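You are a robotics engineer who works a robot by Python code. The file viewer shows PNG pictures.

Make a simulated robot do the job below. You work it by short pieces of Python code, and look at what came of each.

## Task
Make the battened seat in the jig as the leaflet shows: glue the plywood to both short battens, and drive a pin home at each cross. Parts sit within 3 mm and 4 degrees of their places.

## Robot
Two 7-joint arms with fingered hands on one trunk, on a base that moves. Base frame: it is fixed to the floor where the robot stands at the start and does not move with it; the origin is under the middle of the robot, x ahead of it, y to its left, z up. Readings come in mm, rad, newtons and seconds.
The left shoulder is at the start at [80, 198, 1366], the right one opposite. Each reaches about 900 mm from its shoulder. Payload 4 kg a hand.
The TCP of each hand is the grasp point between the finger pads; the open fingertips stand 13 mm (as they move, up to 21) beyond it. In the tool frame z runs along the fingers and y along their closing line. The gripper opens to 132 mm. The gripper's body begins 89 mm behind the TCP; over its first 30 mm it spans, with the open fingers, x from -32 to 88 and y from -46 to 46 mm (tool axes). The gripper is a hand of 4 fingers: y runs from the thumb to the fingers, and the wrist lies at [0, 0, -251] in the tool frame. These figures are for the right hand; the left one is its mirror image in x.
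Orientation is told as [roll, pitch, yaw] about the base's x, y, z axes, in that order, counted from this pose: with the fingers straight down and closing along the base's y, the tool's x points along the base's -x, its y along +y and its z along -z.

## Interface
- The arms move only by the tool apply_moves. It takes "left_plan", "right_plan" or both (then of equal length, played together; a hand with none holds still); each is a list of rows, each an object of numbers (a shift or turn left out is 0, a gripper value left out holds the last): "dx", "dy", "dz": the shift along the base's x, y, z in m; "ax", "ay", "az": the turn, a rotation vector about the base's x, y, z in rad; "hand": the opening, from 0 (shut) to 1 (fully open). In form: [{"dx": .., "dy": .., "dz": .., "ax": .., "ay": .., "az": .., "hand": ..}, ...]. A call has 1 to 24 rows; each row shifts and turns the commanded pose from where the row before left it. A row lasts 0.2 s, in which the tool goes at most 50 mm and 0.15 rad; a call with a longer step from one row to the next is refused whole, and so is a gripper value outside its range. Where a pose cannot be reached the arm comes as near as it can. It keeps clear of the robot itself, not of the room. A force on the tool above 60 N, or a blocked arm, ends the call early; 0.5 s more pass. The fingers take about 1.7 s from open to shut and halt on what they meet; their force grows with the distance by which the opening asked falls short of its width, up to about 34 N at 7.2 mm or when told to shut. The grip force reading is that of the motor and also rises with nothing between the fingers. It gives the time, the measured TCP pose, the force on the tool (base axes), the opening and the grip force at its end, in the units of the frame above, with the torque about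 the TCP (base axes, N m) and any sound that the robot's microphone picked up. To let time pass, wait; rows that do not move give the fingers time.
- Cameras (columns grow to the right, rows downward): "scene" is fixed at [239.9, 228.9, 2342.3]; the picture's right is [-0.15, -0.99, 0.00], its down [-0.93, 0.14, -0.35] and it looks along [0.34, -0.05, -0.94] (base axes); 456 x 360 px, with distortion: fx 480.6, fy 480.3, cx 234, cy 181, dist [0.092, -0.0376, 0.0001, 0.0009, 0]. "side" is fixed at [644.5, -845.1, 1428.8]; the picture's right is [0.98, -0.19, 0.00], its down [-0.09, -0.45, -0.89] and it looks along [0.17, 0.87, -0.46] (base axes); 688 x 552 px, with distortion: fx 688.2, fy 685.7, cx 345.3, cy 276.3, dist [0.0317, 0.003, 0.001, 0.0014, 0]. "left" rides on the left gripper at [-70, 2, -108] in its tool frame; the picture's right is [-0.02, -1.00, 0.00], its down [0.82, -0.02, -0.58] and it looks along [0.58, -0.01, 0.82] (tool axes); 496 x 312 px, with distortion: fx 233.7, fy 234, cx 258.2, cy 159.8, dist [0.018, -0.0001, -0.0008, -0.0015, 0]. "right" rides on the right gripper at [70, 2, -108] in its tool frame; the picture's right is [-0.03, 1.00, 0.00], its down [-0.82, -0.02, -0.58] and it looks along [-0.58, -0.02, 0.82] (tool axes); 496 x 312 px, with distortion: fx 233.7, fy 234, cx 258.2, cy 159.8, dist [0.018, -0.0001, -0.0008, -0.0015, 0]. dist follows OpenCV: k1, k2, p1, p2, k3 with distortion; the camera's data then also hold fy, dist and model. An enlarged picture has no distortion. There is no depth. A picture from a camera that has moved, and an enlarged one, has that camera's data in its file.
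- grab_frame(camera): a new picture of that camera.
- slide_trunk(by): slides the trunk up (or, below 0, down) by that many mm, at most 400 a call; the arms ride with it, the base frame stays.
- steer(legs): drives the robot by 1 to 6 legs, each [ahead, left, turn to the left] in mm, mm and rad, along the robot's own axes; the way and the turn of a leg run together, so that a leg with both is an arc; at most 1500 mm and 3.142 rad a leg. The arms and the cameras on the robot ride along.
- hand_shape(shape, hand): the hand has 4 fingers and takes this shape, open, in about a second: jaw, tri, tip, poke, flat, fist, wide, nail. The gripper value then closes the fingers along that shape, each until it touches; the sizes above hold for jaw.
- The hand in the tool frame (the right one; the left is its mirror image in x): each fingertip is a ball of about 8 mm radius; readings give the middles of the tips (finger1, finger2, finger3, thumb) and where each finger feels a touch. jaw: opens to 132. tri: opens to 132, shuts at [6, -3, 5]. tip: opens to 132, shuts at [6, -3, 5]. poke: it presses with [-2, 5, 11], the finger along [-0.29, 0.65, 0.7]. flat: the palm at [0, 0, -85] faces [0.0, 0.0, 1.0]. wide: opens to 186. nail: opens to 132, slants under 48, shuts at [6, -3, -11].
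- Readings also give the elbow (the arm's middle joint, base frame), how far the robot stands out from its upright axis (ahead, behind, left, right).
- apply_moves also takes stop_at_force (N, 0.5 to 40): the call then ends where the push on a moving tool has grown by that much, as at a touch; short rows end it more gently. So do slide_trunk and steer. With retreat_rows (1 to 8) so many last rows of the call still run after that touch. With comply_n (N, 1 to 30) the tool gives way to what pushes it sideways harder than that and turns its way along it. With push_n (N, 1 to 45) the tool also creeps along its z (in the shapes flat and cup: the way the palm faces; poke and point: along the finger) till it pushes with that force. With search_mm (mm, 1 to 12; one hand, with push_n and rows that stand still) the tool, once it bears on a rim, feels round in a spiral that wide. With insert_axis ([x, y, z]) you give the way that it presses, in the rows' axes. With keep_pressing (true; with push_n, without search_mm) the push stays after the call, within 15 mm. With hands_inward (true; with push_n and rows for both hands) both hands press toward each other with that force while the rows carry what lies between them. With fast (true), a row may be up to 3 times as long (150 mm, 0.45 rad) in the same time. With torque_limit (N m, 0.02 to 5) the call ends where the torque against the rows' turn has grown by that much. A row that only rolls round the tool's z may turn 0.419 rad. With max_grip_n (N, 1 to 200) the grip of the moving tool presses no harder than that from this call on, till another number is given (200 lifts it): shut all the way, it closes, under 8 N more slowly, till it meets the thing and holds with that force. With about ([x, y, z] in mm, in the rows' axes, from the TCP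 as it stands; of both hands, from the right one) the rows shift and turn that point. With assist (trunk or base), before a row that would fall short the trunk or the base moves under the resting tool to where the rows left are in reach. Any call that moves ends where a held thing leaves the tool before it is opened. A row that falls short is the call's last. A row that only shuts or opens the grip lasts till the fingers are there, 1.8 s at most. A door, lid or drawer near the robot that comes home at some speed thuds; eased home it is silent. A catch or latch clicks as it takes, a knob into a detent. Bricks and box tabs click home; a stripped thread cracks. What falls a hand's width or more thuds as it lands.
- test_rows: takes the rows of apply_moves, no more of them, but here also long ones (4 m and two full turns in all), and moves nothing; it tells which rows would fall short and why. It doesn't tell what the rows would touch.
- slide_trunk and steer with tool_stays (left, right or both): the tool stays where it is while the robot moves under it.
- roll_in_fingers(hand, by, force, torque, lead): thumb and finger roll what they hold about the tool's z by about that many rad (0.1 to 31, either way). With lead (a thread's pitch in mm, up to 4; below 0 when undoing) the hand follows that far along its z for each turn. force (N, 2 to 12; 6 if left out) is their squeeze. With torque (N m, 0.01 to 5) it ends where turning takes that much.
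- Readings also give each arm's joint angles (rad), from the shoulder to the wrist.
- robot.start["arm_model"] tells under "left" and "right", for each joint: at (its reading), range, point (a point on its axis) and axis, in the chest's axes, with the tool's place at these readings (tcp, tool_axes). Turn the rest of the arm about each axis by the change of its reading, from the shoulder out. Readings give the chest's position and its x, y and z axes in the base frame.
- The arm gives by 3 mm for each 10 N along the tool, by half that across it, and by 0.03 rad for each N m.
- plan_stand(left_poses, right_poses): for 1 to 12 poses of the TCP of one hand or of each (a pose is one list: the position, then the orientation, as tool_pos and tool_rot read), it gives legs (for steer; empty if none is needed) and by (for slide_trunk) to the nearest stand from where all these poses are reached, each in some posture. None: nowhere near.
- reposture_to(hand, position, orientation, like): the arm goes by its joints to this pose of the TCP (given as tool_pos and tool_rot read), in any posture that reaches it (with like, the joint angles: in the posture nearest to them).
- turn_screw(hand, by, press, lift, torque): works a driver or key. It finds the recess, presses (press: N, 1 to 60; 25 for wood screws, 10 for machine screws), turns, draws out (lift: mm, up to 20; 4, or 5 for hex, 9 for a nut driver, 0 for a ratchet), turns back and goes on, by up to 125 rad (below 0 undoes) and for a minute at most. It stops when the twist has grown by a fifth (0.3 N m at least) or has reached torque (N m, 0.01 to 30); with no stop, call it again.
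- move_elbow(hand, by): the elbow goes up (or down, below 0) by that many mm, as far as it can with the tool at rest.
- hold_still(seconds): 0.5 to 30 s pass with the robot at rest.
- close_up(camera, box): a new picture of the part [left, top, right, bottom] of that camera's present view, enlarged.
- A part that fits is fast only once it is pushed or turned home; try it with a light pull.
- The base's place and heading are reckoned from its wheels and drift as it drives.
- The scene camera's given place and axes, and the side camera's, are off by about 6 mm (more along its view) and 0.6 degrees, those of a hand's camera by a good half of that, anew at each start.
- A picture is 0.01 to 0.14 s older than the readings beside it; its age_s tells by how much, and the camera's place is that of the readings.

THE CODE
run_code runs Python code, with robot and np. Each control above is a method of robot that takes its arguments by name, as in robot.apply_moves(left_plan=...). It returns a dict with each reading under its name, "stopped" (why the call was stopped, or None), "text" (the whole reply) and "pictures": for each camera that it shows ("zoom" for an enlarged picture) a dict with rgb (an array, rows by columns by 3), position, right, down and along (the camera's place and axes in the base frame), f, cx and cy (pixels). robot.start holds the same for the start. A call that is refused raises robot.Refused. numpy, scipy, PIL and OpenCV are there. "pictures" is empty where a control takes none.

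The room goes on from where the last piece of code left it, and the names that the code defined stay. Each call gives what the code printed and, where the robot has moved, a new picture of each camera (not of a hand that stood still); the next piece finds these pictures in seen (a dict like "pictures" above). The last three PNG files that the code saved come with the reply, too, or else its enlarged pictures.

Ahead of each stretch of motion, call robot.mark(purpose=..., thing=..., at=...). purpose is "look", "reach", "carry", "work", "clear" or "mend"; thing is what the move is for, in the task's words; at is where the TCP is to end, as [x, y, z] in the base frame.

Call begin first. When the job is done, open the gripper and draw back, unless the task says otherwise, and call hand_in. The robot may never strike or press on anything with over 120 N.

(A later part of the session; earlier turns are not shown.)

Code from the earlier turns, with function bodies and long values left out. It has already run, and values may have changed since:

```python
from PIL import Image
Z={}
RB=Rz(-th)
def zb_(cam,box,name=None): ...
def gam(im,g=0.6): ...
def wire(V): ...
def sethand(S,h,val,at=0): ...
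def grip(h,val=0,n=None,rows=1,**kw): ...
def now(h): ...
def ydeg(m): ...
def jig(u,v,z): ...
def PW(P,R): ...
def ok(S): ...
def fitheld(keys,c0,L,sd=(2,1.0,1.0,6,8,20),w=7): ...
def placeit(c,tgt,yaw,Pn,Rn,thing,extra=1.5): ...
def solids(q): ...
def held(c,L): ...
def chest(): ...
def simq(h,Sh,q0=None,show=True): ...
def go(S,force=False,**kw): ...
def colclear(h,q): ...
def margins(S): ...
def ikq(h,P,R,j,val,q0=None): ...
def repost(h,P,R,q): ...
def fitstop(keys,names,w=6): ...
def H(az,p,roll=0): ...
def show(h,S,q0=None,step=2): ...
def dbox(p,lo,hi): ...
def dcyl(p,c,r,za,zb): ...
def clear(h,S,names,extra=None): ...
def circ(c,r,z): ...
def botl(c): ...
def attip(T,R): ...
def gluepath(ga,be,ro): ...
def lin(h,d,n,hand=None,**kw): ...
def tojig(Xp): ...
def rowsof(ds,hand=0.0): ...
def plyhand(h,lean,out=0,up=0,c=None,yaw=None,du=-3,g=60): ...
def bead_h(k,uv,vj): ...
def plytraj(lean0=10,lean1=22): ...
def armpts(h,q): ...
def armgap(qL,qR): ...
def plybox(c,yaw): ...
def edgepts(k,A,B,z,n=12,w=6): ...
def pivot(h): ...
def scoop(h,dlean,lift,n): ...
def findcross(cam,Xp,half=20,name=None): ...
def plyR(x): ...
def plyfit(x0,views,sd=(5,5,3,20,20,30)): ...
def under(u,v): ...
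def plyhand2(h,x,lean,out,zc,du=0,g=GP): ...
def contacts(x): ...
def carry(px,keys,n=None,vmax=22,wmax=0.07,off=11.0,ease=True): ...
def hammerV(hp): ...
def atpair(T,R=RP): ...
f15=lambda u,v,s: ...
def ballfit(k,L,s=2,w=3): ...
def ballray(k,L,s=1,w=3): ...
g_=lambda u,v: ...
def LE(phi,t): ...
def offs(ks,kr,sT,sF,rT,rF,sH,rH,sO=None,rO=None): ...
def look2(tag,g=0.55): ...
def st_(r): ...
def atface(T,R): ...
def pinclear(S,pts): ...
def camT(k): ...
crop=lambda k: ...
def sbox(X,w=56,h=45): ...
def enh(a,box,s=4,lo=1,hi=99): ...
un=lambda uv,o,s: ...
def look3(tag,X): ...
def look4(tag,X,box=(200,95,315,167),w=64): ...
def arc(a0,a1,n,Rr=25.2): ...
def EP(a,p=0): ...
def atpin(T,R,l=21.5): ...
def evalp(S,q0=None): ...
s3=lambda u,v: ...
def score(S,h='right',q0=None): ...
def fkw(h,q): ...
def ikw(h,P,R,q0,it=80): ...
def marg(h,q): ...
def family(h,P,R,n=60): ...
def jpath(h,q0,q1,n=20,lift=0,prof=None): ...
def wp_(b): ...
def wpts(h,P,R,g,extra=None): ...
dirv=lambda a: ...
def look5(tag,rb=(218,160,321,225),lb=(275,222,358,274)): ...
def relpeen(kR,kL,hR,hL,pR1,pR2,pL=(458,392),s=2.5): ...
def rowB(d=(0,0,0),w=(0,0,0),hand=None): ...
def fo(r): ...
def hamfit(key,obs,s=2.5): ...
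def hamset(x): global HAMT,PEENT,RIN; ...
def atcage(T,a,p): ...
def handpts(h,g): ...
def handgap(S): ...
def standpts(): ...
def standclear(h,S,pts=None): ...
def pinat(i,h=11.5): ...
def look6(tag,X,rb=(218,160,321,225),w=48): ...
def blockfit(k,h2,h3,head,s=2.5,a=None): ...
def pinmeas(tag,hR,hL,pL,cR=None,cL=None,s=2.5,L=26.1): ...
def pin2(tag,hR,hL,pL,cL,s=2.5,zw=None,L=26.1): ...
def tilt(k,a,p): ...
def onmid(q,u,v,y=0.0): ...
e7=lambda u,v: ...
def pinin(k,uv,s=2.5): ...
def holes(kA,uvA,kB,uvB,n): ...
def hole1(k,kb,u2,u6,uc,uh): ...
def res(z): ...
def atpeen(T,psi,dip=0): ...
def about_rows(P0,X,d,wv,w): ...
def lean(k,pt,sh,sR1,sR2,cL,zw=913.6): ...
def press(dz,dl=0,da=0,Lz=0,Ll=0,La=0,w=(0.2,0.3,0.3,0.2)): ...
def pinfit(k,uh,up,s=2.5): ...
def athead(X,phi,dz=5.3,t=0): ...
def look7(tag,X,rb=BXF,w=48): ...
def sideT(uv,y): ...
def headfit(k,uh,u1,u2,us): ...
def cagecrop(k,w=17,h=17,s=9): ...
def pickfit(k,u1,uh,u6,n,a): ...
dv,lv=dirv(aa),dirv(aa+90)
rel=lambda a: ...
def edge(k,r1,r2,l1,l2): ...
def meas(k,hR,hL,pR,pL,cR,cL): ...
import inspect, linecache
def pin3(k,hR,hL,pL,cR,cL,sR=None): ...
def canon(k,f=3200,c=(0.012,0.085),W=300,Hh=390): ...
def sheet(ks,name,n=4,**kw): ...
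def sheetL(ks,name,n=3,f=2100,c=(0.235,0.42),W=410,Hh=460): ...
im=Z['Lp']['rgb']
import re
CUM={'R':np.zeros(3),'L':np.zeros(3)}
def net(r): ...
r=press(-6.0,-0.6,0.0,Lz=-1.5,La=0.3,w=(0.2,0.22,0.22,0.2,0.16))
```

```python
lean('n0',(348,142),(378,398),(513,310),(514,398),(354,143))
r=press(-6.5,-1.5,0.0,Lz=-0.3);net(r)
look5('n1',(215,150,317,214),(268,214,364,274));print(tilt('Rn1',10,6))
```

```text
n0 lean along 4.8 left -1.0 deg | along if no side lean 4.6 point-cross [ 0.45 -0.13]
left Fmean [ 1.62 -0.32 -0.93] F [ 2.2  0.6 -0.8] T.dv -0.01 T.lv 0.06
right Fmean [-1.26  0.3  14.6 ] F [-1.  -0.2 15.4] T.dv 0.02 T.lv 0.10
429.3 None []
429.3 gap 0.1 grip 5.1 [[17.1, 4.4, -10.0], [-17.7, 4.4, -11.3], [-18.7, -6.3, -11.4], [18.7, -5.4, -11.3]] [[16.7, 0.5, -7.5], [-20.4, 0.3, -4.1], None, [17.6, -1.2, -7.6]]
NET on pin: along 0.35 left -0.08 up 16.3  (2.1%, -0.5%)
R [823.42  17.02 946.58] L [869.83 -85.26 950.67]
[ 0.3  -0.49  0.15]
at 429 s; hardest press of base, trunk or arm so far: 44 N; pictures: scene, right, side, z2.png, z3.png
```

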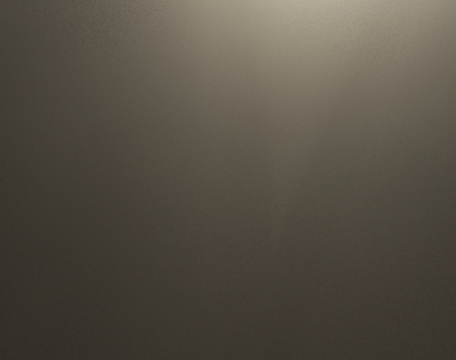

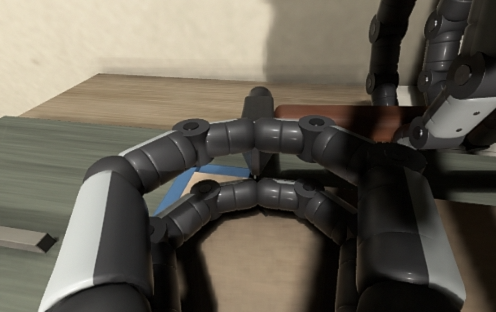

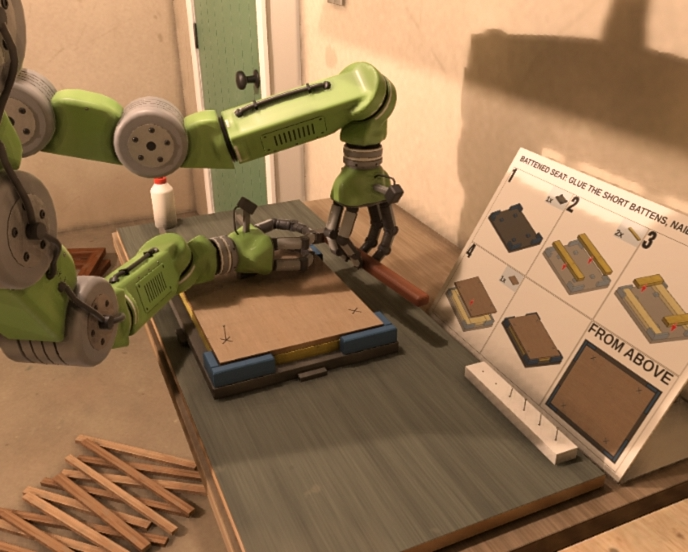

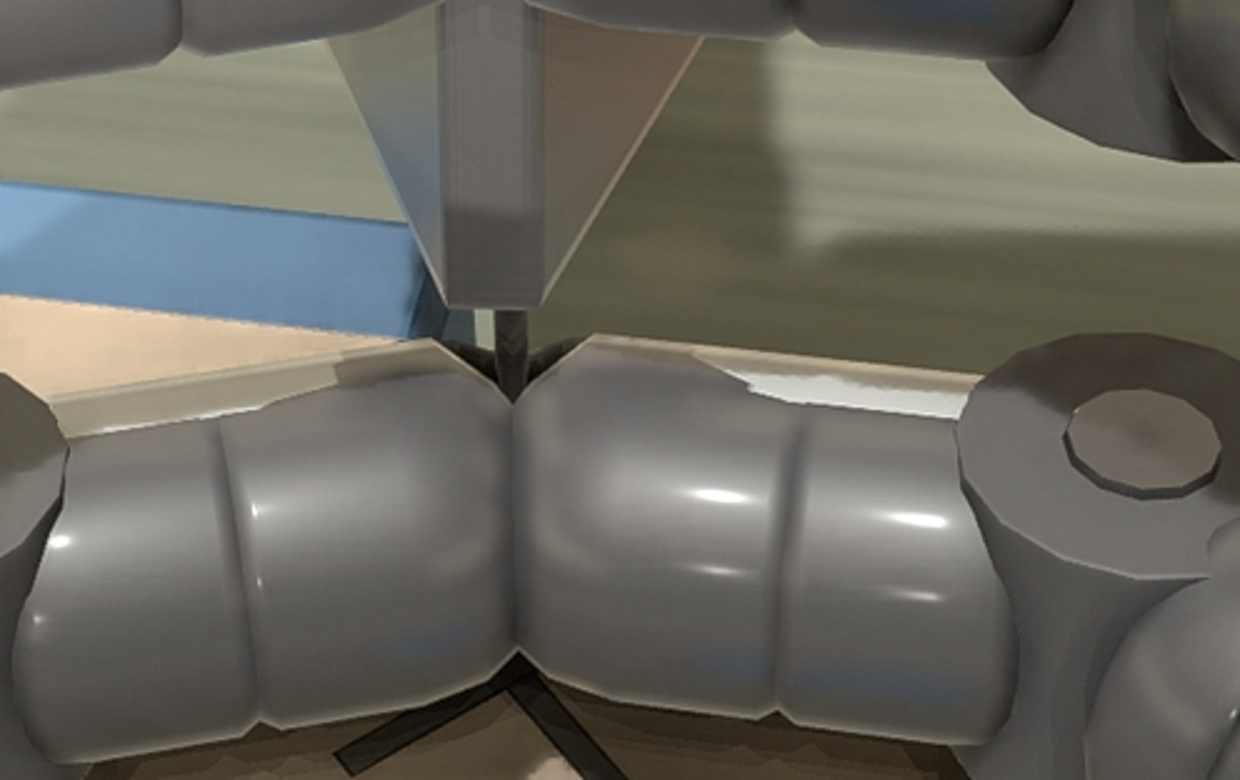

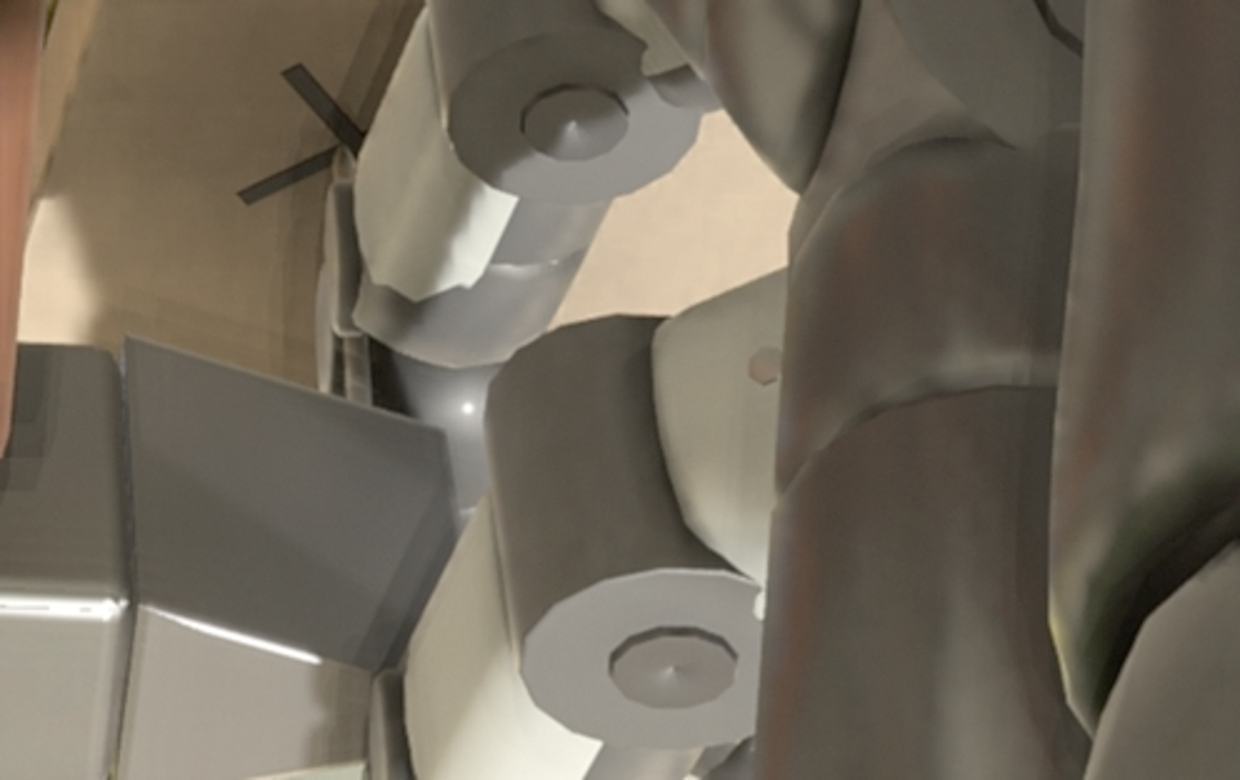

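```python
lean('n1',(343,146),(360,400),(511,312),(513,398),(349,143))
r=press(-6.8,-1.7,-0.5,Lz=-0.8,Ll=-0.6);net(r)
look5('n2',(215,150,317,214),(268,214,364,274));print(tilt('Rn2',10,6))
```

```text
n1 lean along 6.9 left -0.8 deg | along if no side lean 6.8 point-cross [0.42 0.3 ]
left Fmean [ 1.4   1.54 -1.04] F [ 0.9  1.4 -0.8] T.dv -0.01 T.lv 0.06
right Fmean [ 0.13 -1.32 23.26] F [ 0.6 -2.2 23.4] T.dv 0.01 T.lv 0.17
430.8 None []
430.8 gap 0.1 grip 4.6 [[17.1, 4.4, -10.0], [-17.7, 4.4, -11.3], [-18.7, -6.3, -11.4], [18.7, -5.4, -11.3]] [[14.5, 1.1, -4.8], [-15.0, 0.0, -3.6], [-15.7, 0.2, -3.4], [15.1, -1.6, -8.6]]
NET on pin: along 1.54 left -0.05 up 24.9  (6.2%, -0.2%)
R [822.76  16.61 946.21] L [869.51 -86.04 950.56]
[ 0.63 -0.75 -0.09]
at 431 s; hardest press of base, trunk or arm so far: 44 N; pictures: scene, right, side, z2.png, z3.png
```

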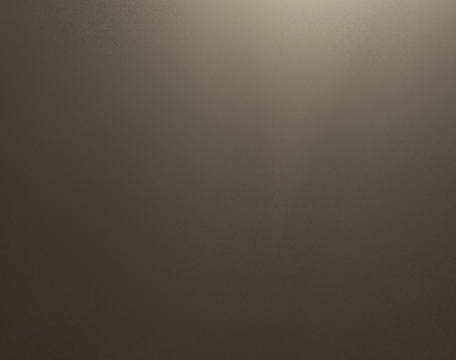

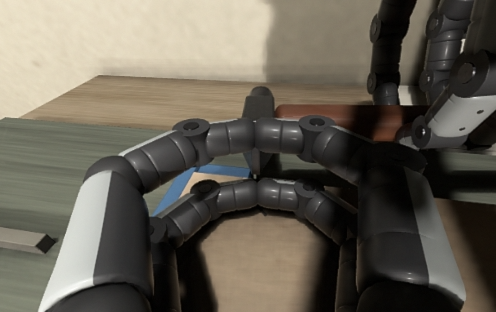

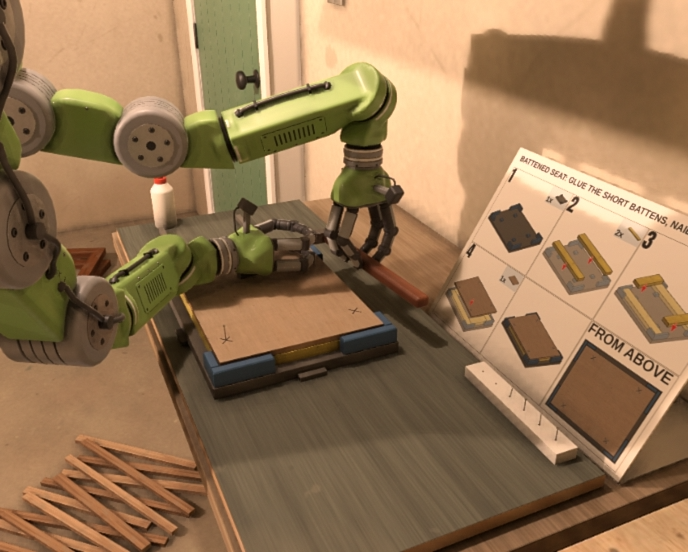

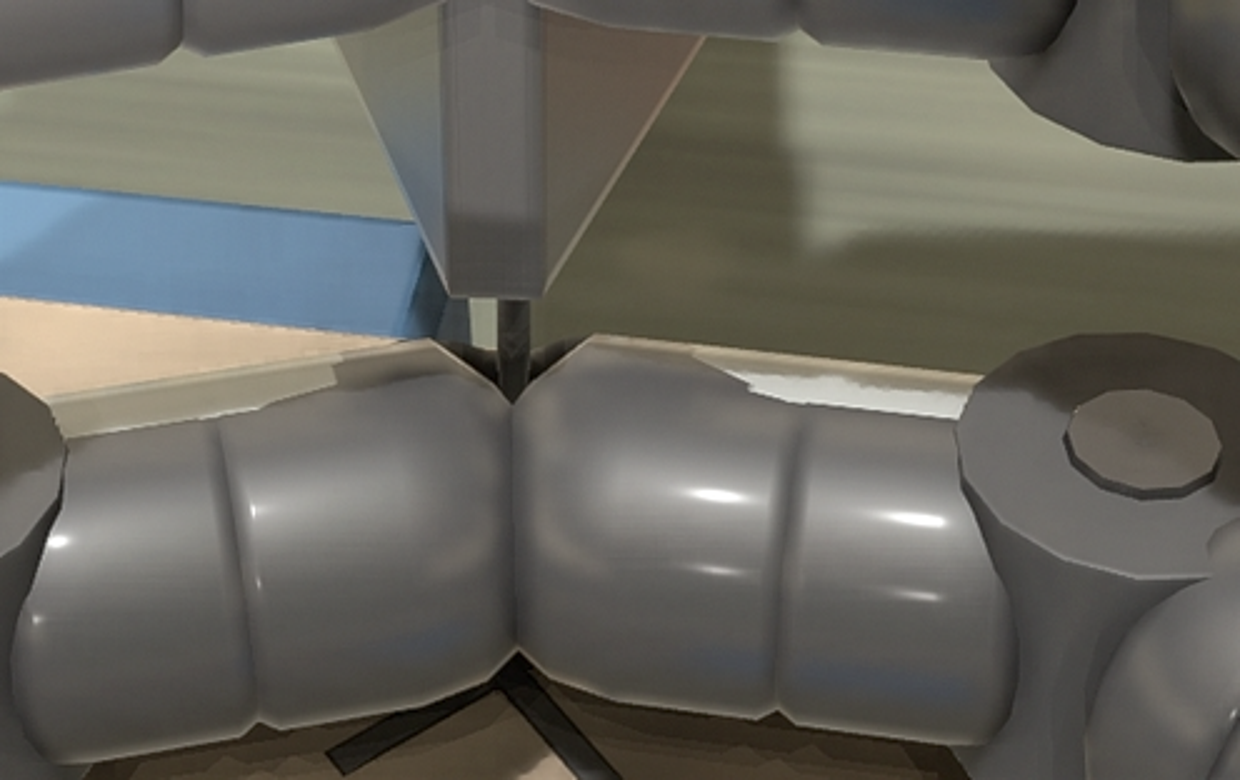

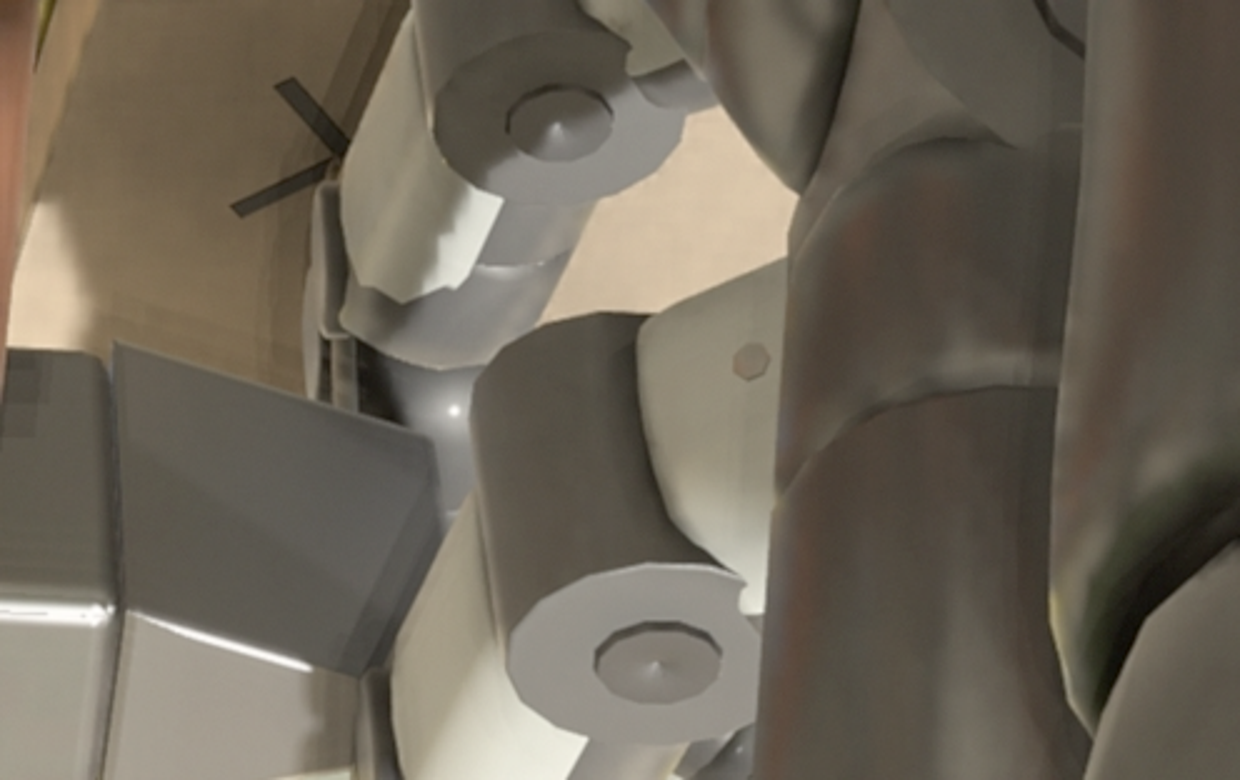

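```python
lean('n2',(336,160),(344,405),(514,302),(514,398),(342,156))
r=press(-2.0,-0.5,-1.3,Lz=-0.3,La=-0.5,Ll=0.2);net(r)
look5('n3',(215,150,317,214),(268,214,364,274));print(tilt('Rn3',10,6))
```

```text
n2 lean along 8.5 left -2.2 deg | along if no side lean 8.3 point-cross [0.41 0.41]
left Fmean [ 1.28  0.13 -1.23] F [ 1.2  0.3 -1.5] T.dv 0.02 T.lv 0.07
right Fmean [ 0.41 -0.21 26.1 ] F [ 0.3 -0.6 25.8] T.dv 0.02 T.lv 0.18
432.3 None []
432.3 gap 0.1 grip 4.6 [[17.1, 4.4, -10.0], [-17.7, 4.4, -11.3], [-18.7, -6.3, -11.4], [18.7, -5.4, -11.3]] [[13.9, 1.2, -4.4], None, [-17.0, -1.0, -4.3], [15.0, -2.5, -8.1]]
NET on pin: along 1.65 left -0.38 up 27.5  (6.0%, -1.4%)
R [822.9   16.31 946.12] L [869.34 -86.21 950.67]
[ 0.63 -0.92  0.03]
at 432 s; hardest press of base, trunk or arm so far: 44 N; pictures: scene, side, z2.png, z3.png
```

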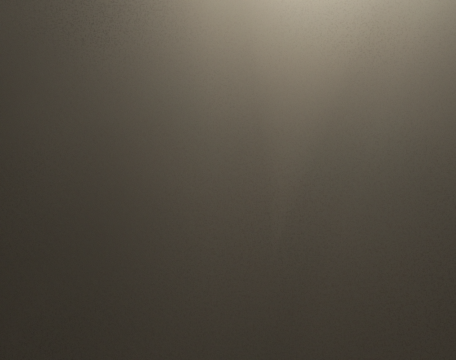

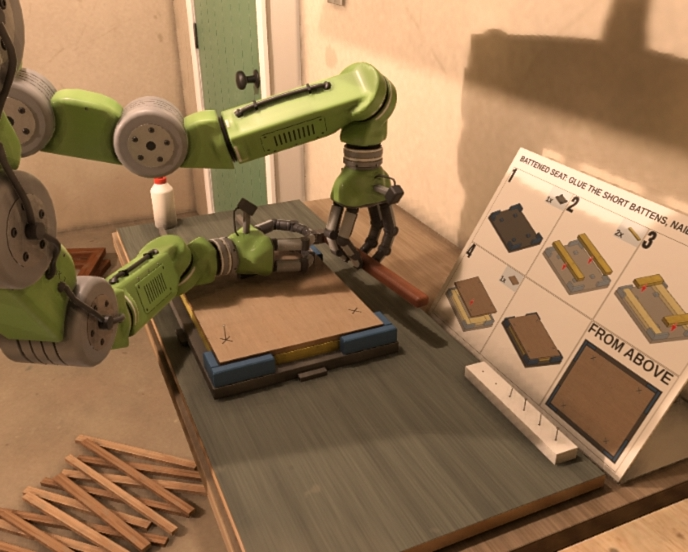

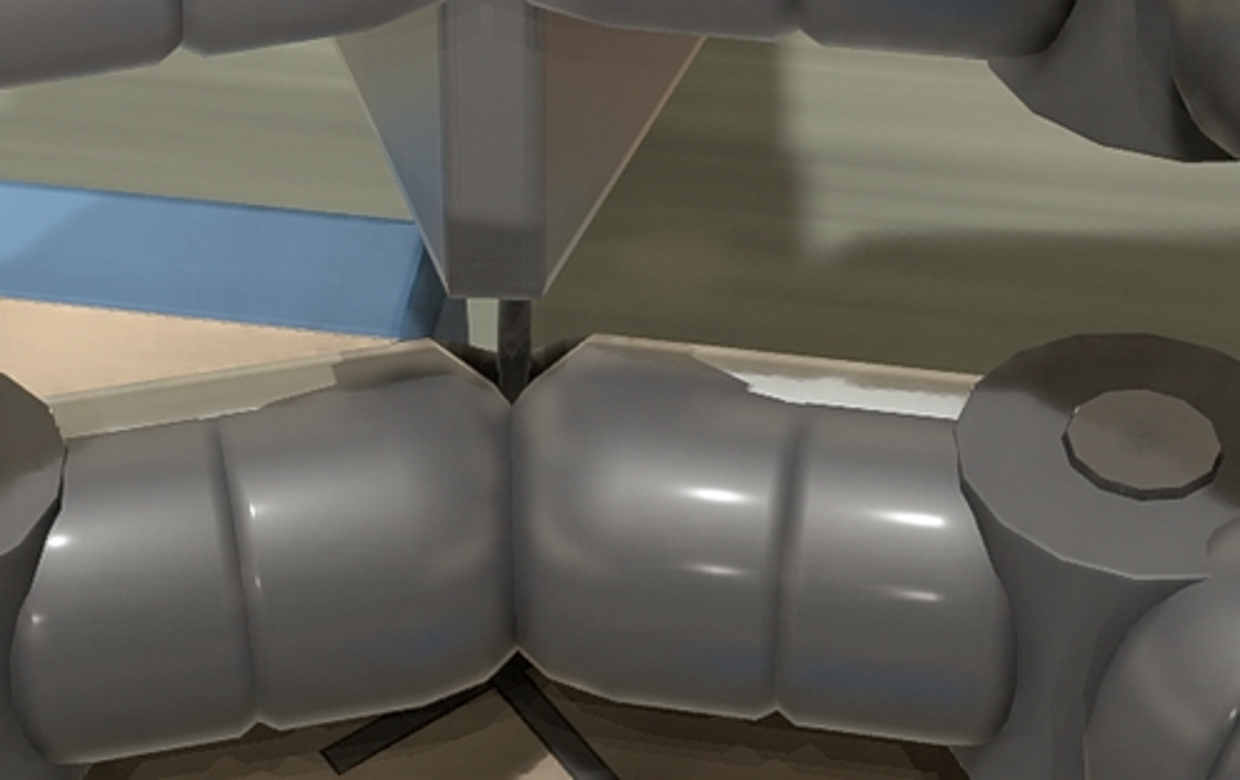

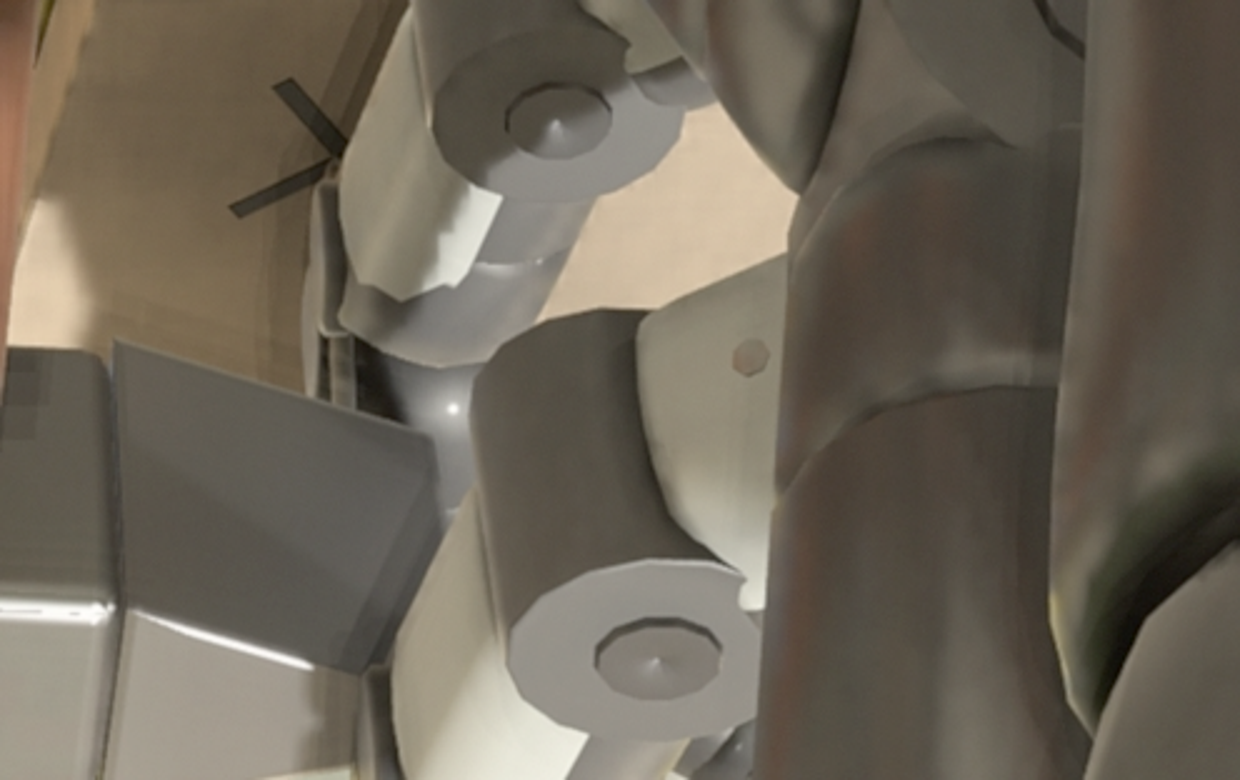

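```python
r=press(-3.6,-0.4,-0.4,Lz=-0.5,La=0.0,Ll=0.0);net(r)
look5('n4',(215,150,317,214),(268,214,364,274));print(tilt('Rn4',10,6))
```

```text
left Fmean [ 1.32 -0.39 -2.1 ] F [ 1.3 -0.8 -2.7] T.dv -0.05 T.lv 0.06
right Fmean [ 0.65 -0.37 29.03] F [ 0.4 -0.2 28.3] T.dv -0.01 T.lv 0.18
433.9 None []
433.9 gap 0.1 grip 5.1 [[17.1, 4.4, -10.0], [-17.7, 4.4, -11.3], [-18.7, -6.3, -11.4], [18.7, -5.4, -11.3]] [[13.7, 1.2, -4.9], [-16.7, -0.6, -4.8], [-16.2, -0.4, -4.0], [15.4, -1.9, -6.8]]
NET on pin: along 1.81 left -1.08 up 29.6  (6.1%, -3.7%)
R [822.67  16.06 944.34] L [869.22 -86.11 950.12]
[ 0.6  -1.    0.09]
at 434 s; hardest press of base, trunk or arm so far: 44 N; pictures: scene, side, z2.png, z3.png
```

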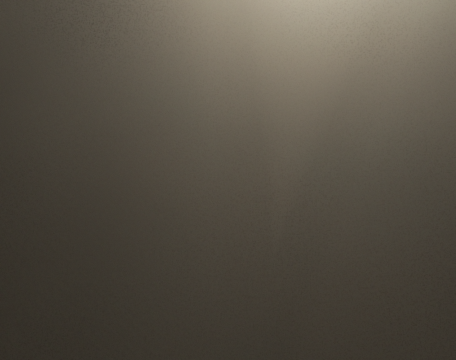

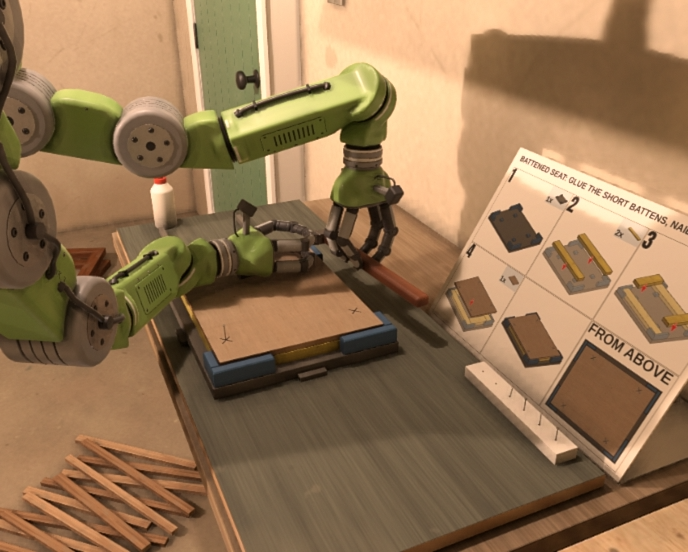

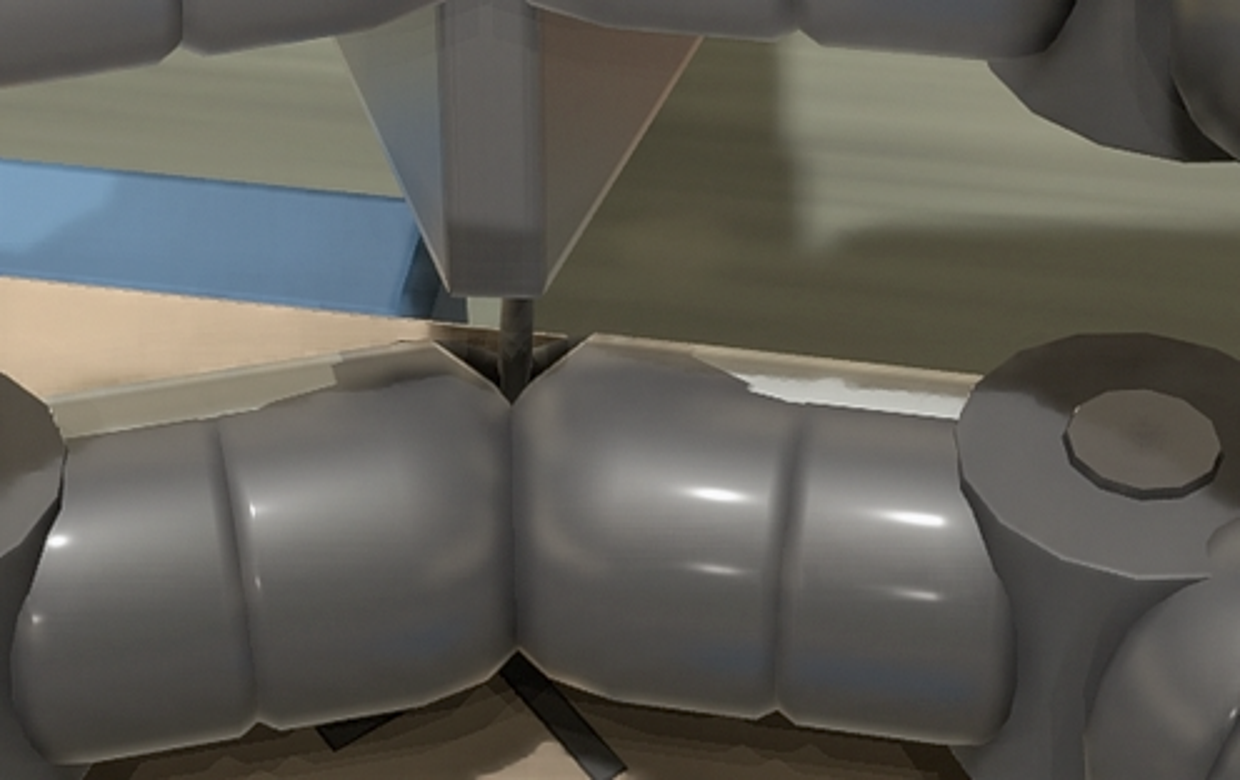

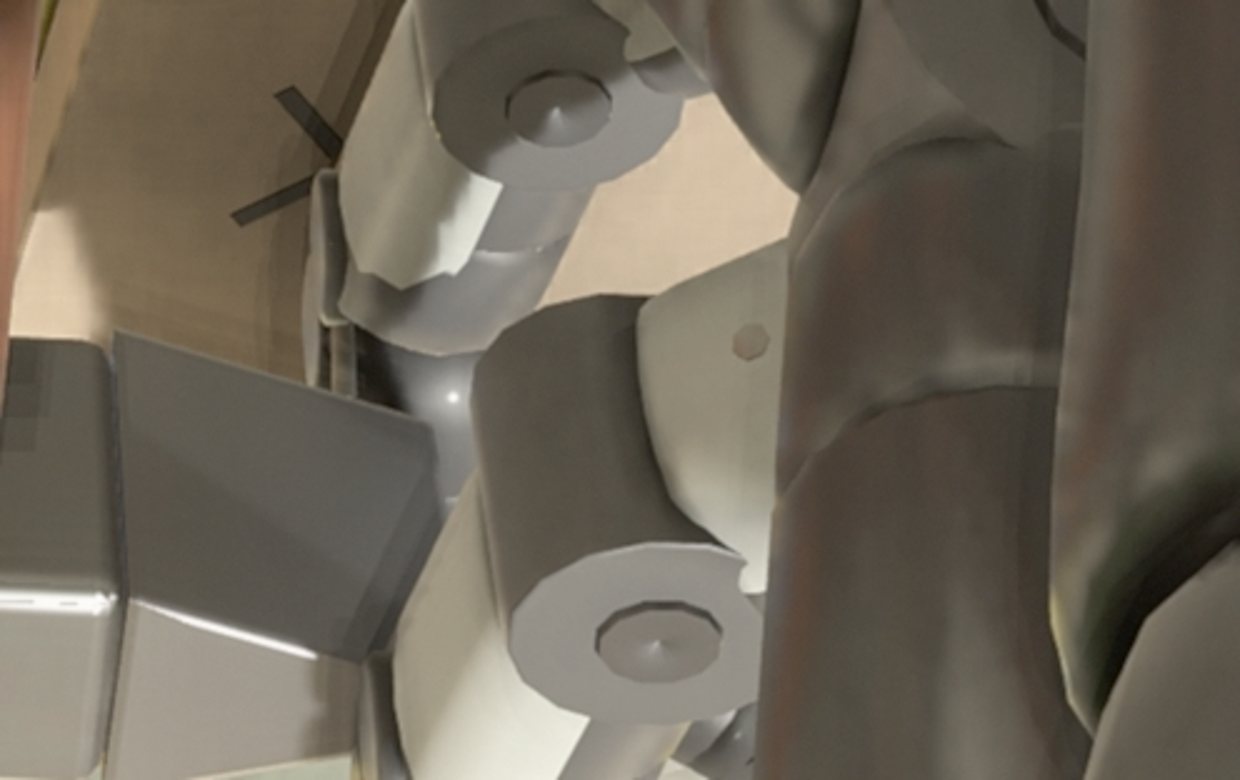

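```python
r=press(-2.0,0.6,-1.7,Lz=-1.0,La=-0.8,Ll=0.4);net(r)
look5('n5',(215,150,317,214),(268,214,364,274));print(tilt('Rn5',10,6))
```

```text
left Fmean [ 0.95  0.14 -1.27] F [ 0.7  0.9 -1.6] T.dv -0.03 T.lv 0.05
right Fmean [ 2.5  -1.14 33.14] F [ 2.6 -1.8 32.7] T.dv -0.02 T.lv 0.14
435.5 None []
435.5 gap 0.1 grip 5.0 [[17.1, 4.4, -10.0], [-17.7, 4.4, -11.3], [-18.7, -6.3, -11.4], [18.7, -5.4, -11.3]] [[14.3, 0.9, -4.9], None, None, [14.9, -2.3, -7.6]]
NET on pin: along 3.22 left -1.59 up 34.5  (9.3%, -4.6%)
R [821.99  15.78 944.18] L [868.27 -84.88 947.73]
[ 0.69 -1.27  0.07]
at 436 s; hardest press of base, trunk or arm so far: 44 N; pictures: scene, side, z2.png, z3.png
```

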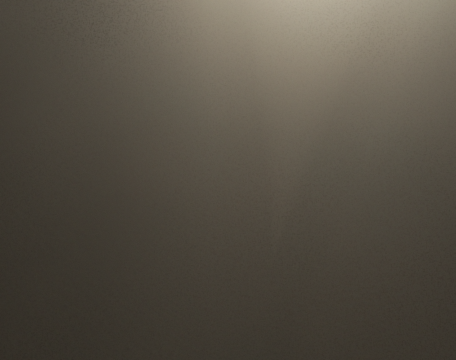

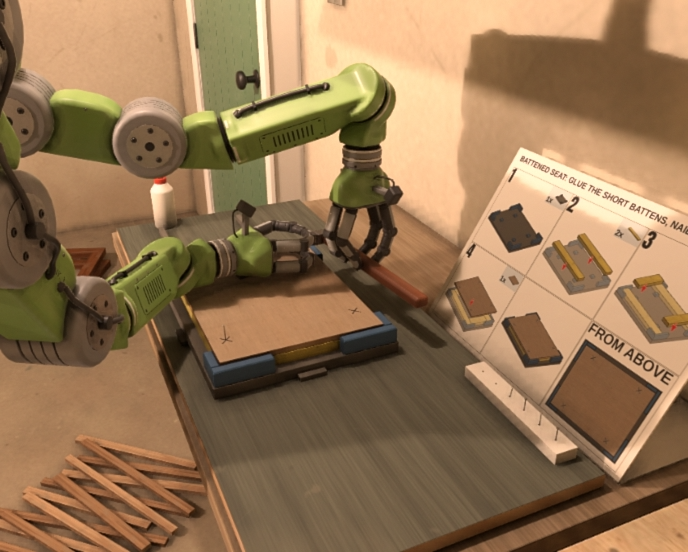

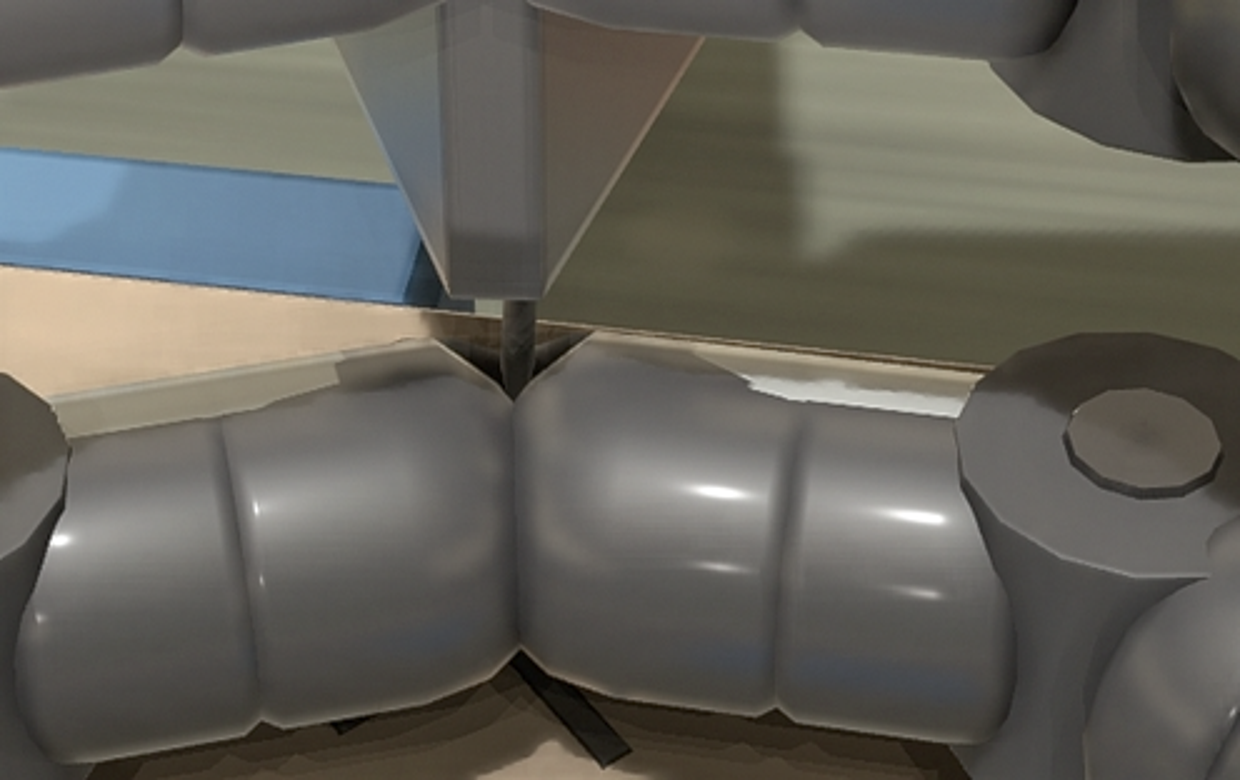

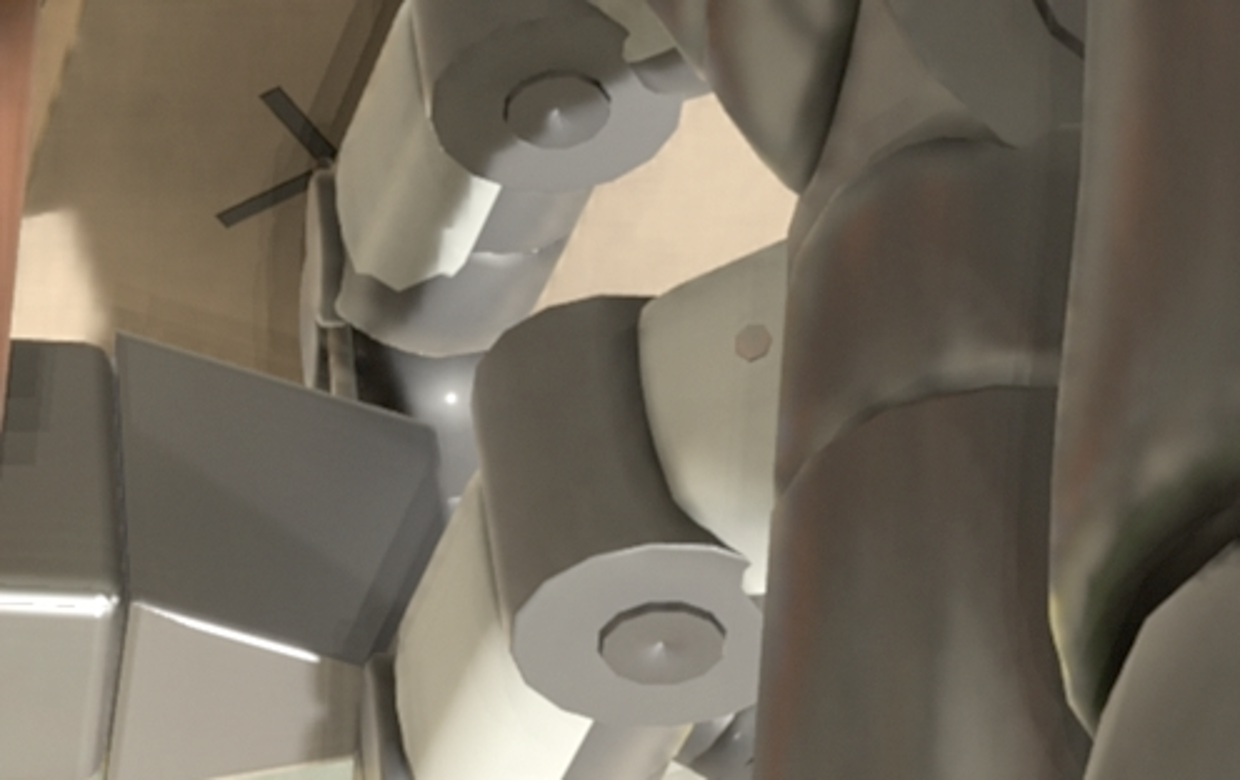

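```python
r=press(-6.5,-1.0,0.0,Lz=-1.2,La=-0.2,Ll=-0.4,w=(0.15,0.25,0.25,0.2,0.15));net(r)
look5('n6',(215,150,317,214),(268,214,364,274));print(tilt('Rn6',10,6),CUM)
```

```text
left Fmean [ 1.73  1.57 -1.78] F [ 1.2  1.2 -1.4] T.dv -0.04 T.lv 0.10
right Fmean [ 1.   -3.53 43.07] F [ 1.6 -3.4 43.2] T.dv -0.05 T.lv 0.19
437.3 None []
437.3 gap 0.1 grip 5.2 [[17.1, 4.4, -10.0], [-17.7, 4.4, -11.3], [-18.7, -6.3, -11.4], [18.7, -5.4, -11.3]] [[14.6, 1.5, -4.8], [-17.1, -0.2, -4.0], None, [15.3, -2.4, -8.3]]
NET on pin: along 2.35 left -2.41 up 43.9  (5.3%, -5.5%)
R [821.14  16.41 942.88] L [866.51 -85.36 948.49]
[ 0.88 -1.49  0.1 ] {'R': array([ -2.96,  -5.7 , -33.4 ]), 'L': array([-1.11, -0.6 , -5.6 ])}
at 438 s; hardest press of base, trunk or arm so far: 44 N; pictures: scene, side, z2.png, z3.png
```

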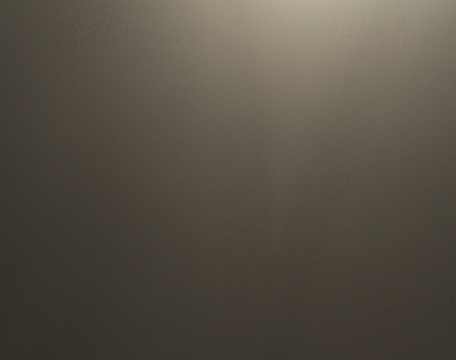

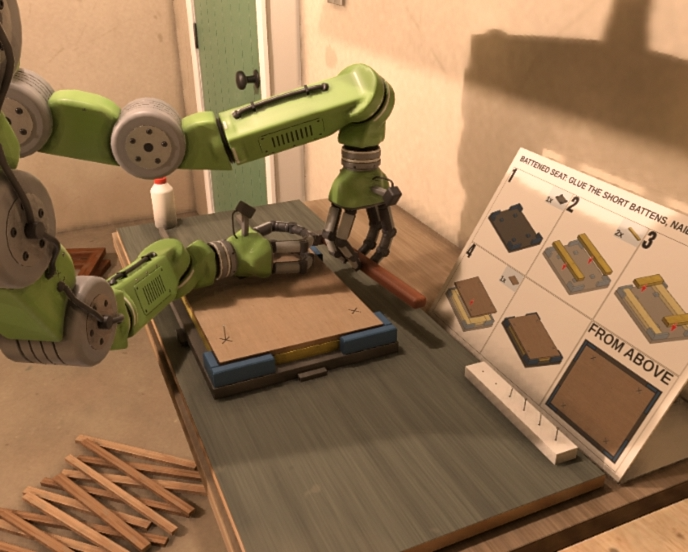

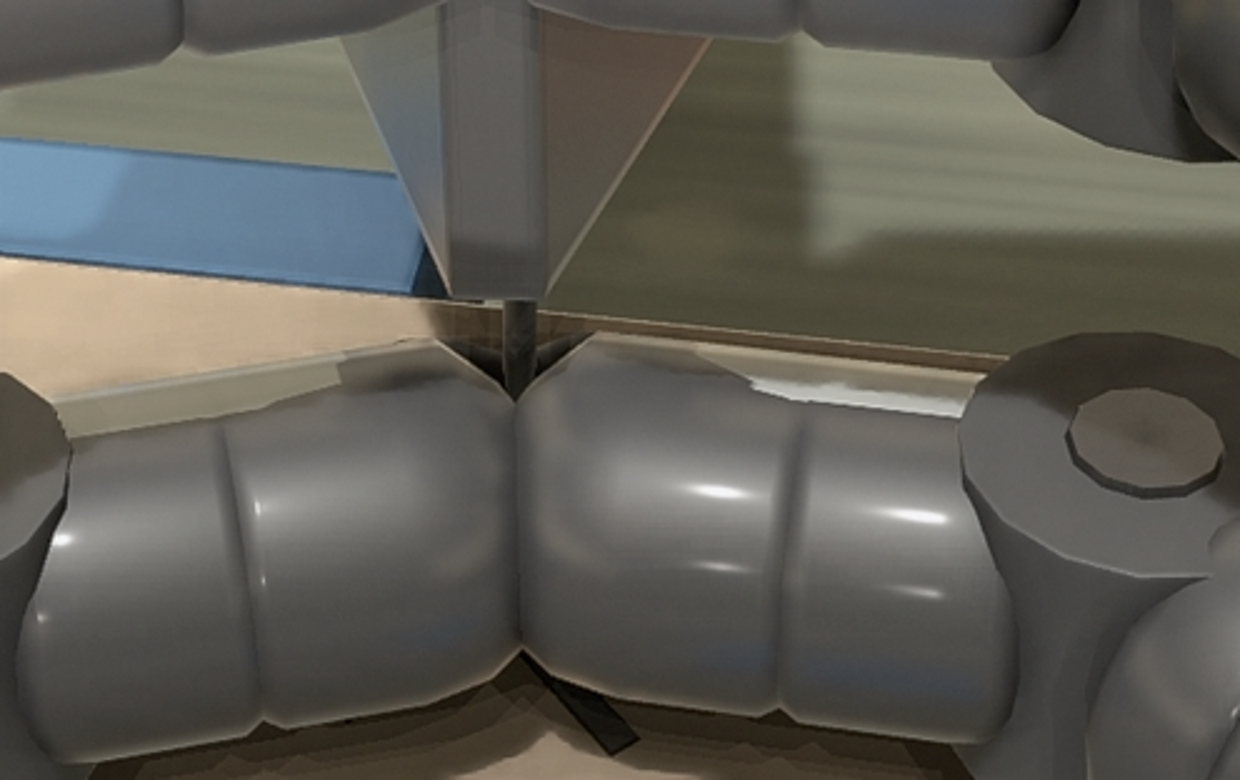

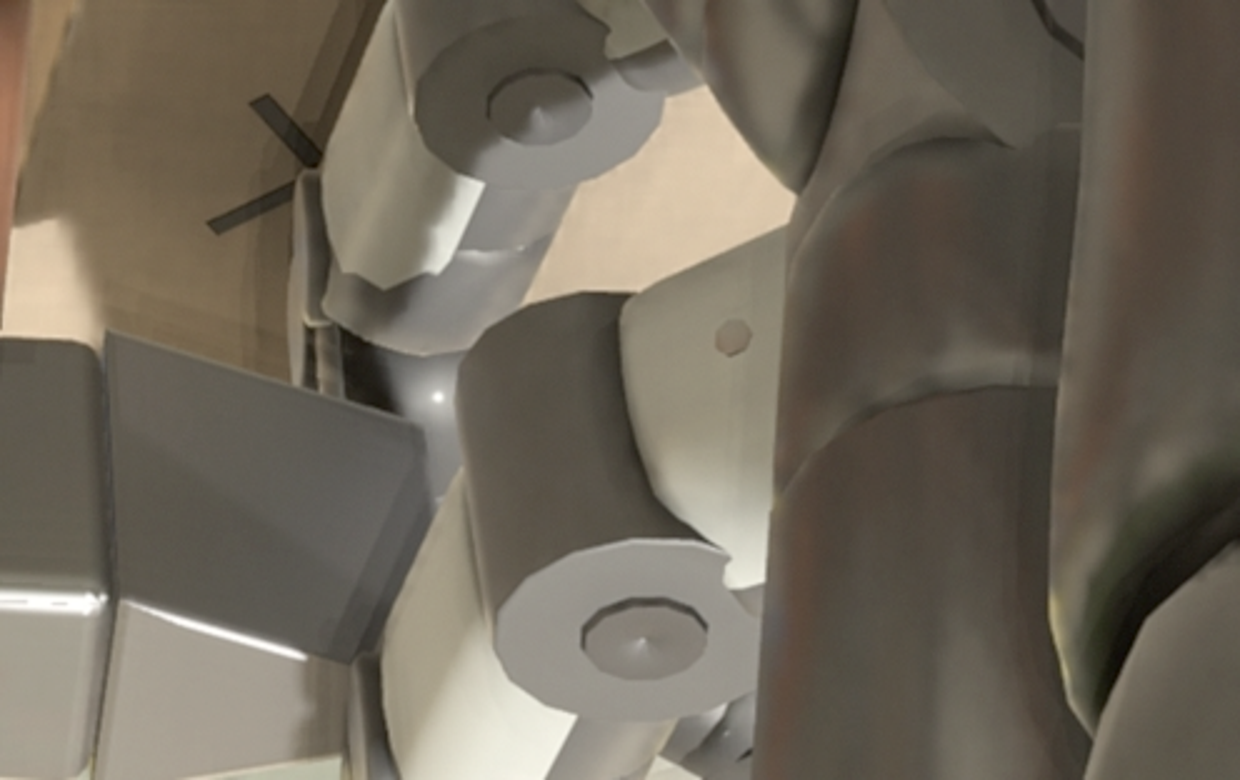

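```python
r=press(27.5,4.2,3.4,Lz=0.8,La=1.6,Ll=0.5,w=(0.08,0.14,0.18,0.18,0.18,0.14,0.1));net(r)
look5('n7',(215,150,317,214),(268,214,364,274));print(tilt('Rn7',10,6),CUM)
```

```text
left Fmean [ 0.71 -0.97 -0.7 ] F [ 0.6 -1.3 -1.3] T.dv 0.08 T.lv 0.06
right Fmean [-1.39  1.74 -0.01] F [-1.   1.5 -0.3] T.dv 0.02 T.lv -0.05
439.9 None []
439.9 gap 0.1 grip 4.8 [[17.1, 4.4, -10.0], [-17.7, 4.4, -11.3], [-18.1, -4.7, -10.9], [18.7, -5.4, -11.3]] [[16.7, 0.3, -6.6], [-18.0, -0.3, -4.1], [-17.6, -0.6, -4.2], [16.8, -0.9, -7.0]]
NET on pin: along -0.54 left 0.87 up 1.9  (-27.9%, 45.1%)
R [822.43  16.25 944.63] L [870.66 -85.13 946.69]
[ 0.04  0.02 -0.08] {'R': array([-0.34, -0.97, -5.9 ]), 'L': array([ 0.38,  0.17, -4.8 ])}
at 440 s; hardest press of base, trunk or arm so far: 44 N; pictures: scene, right, left, side, z2.png, z3.png
```

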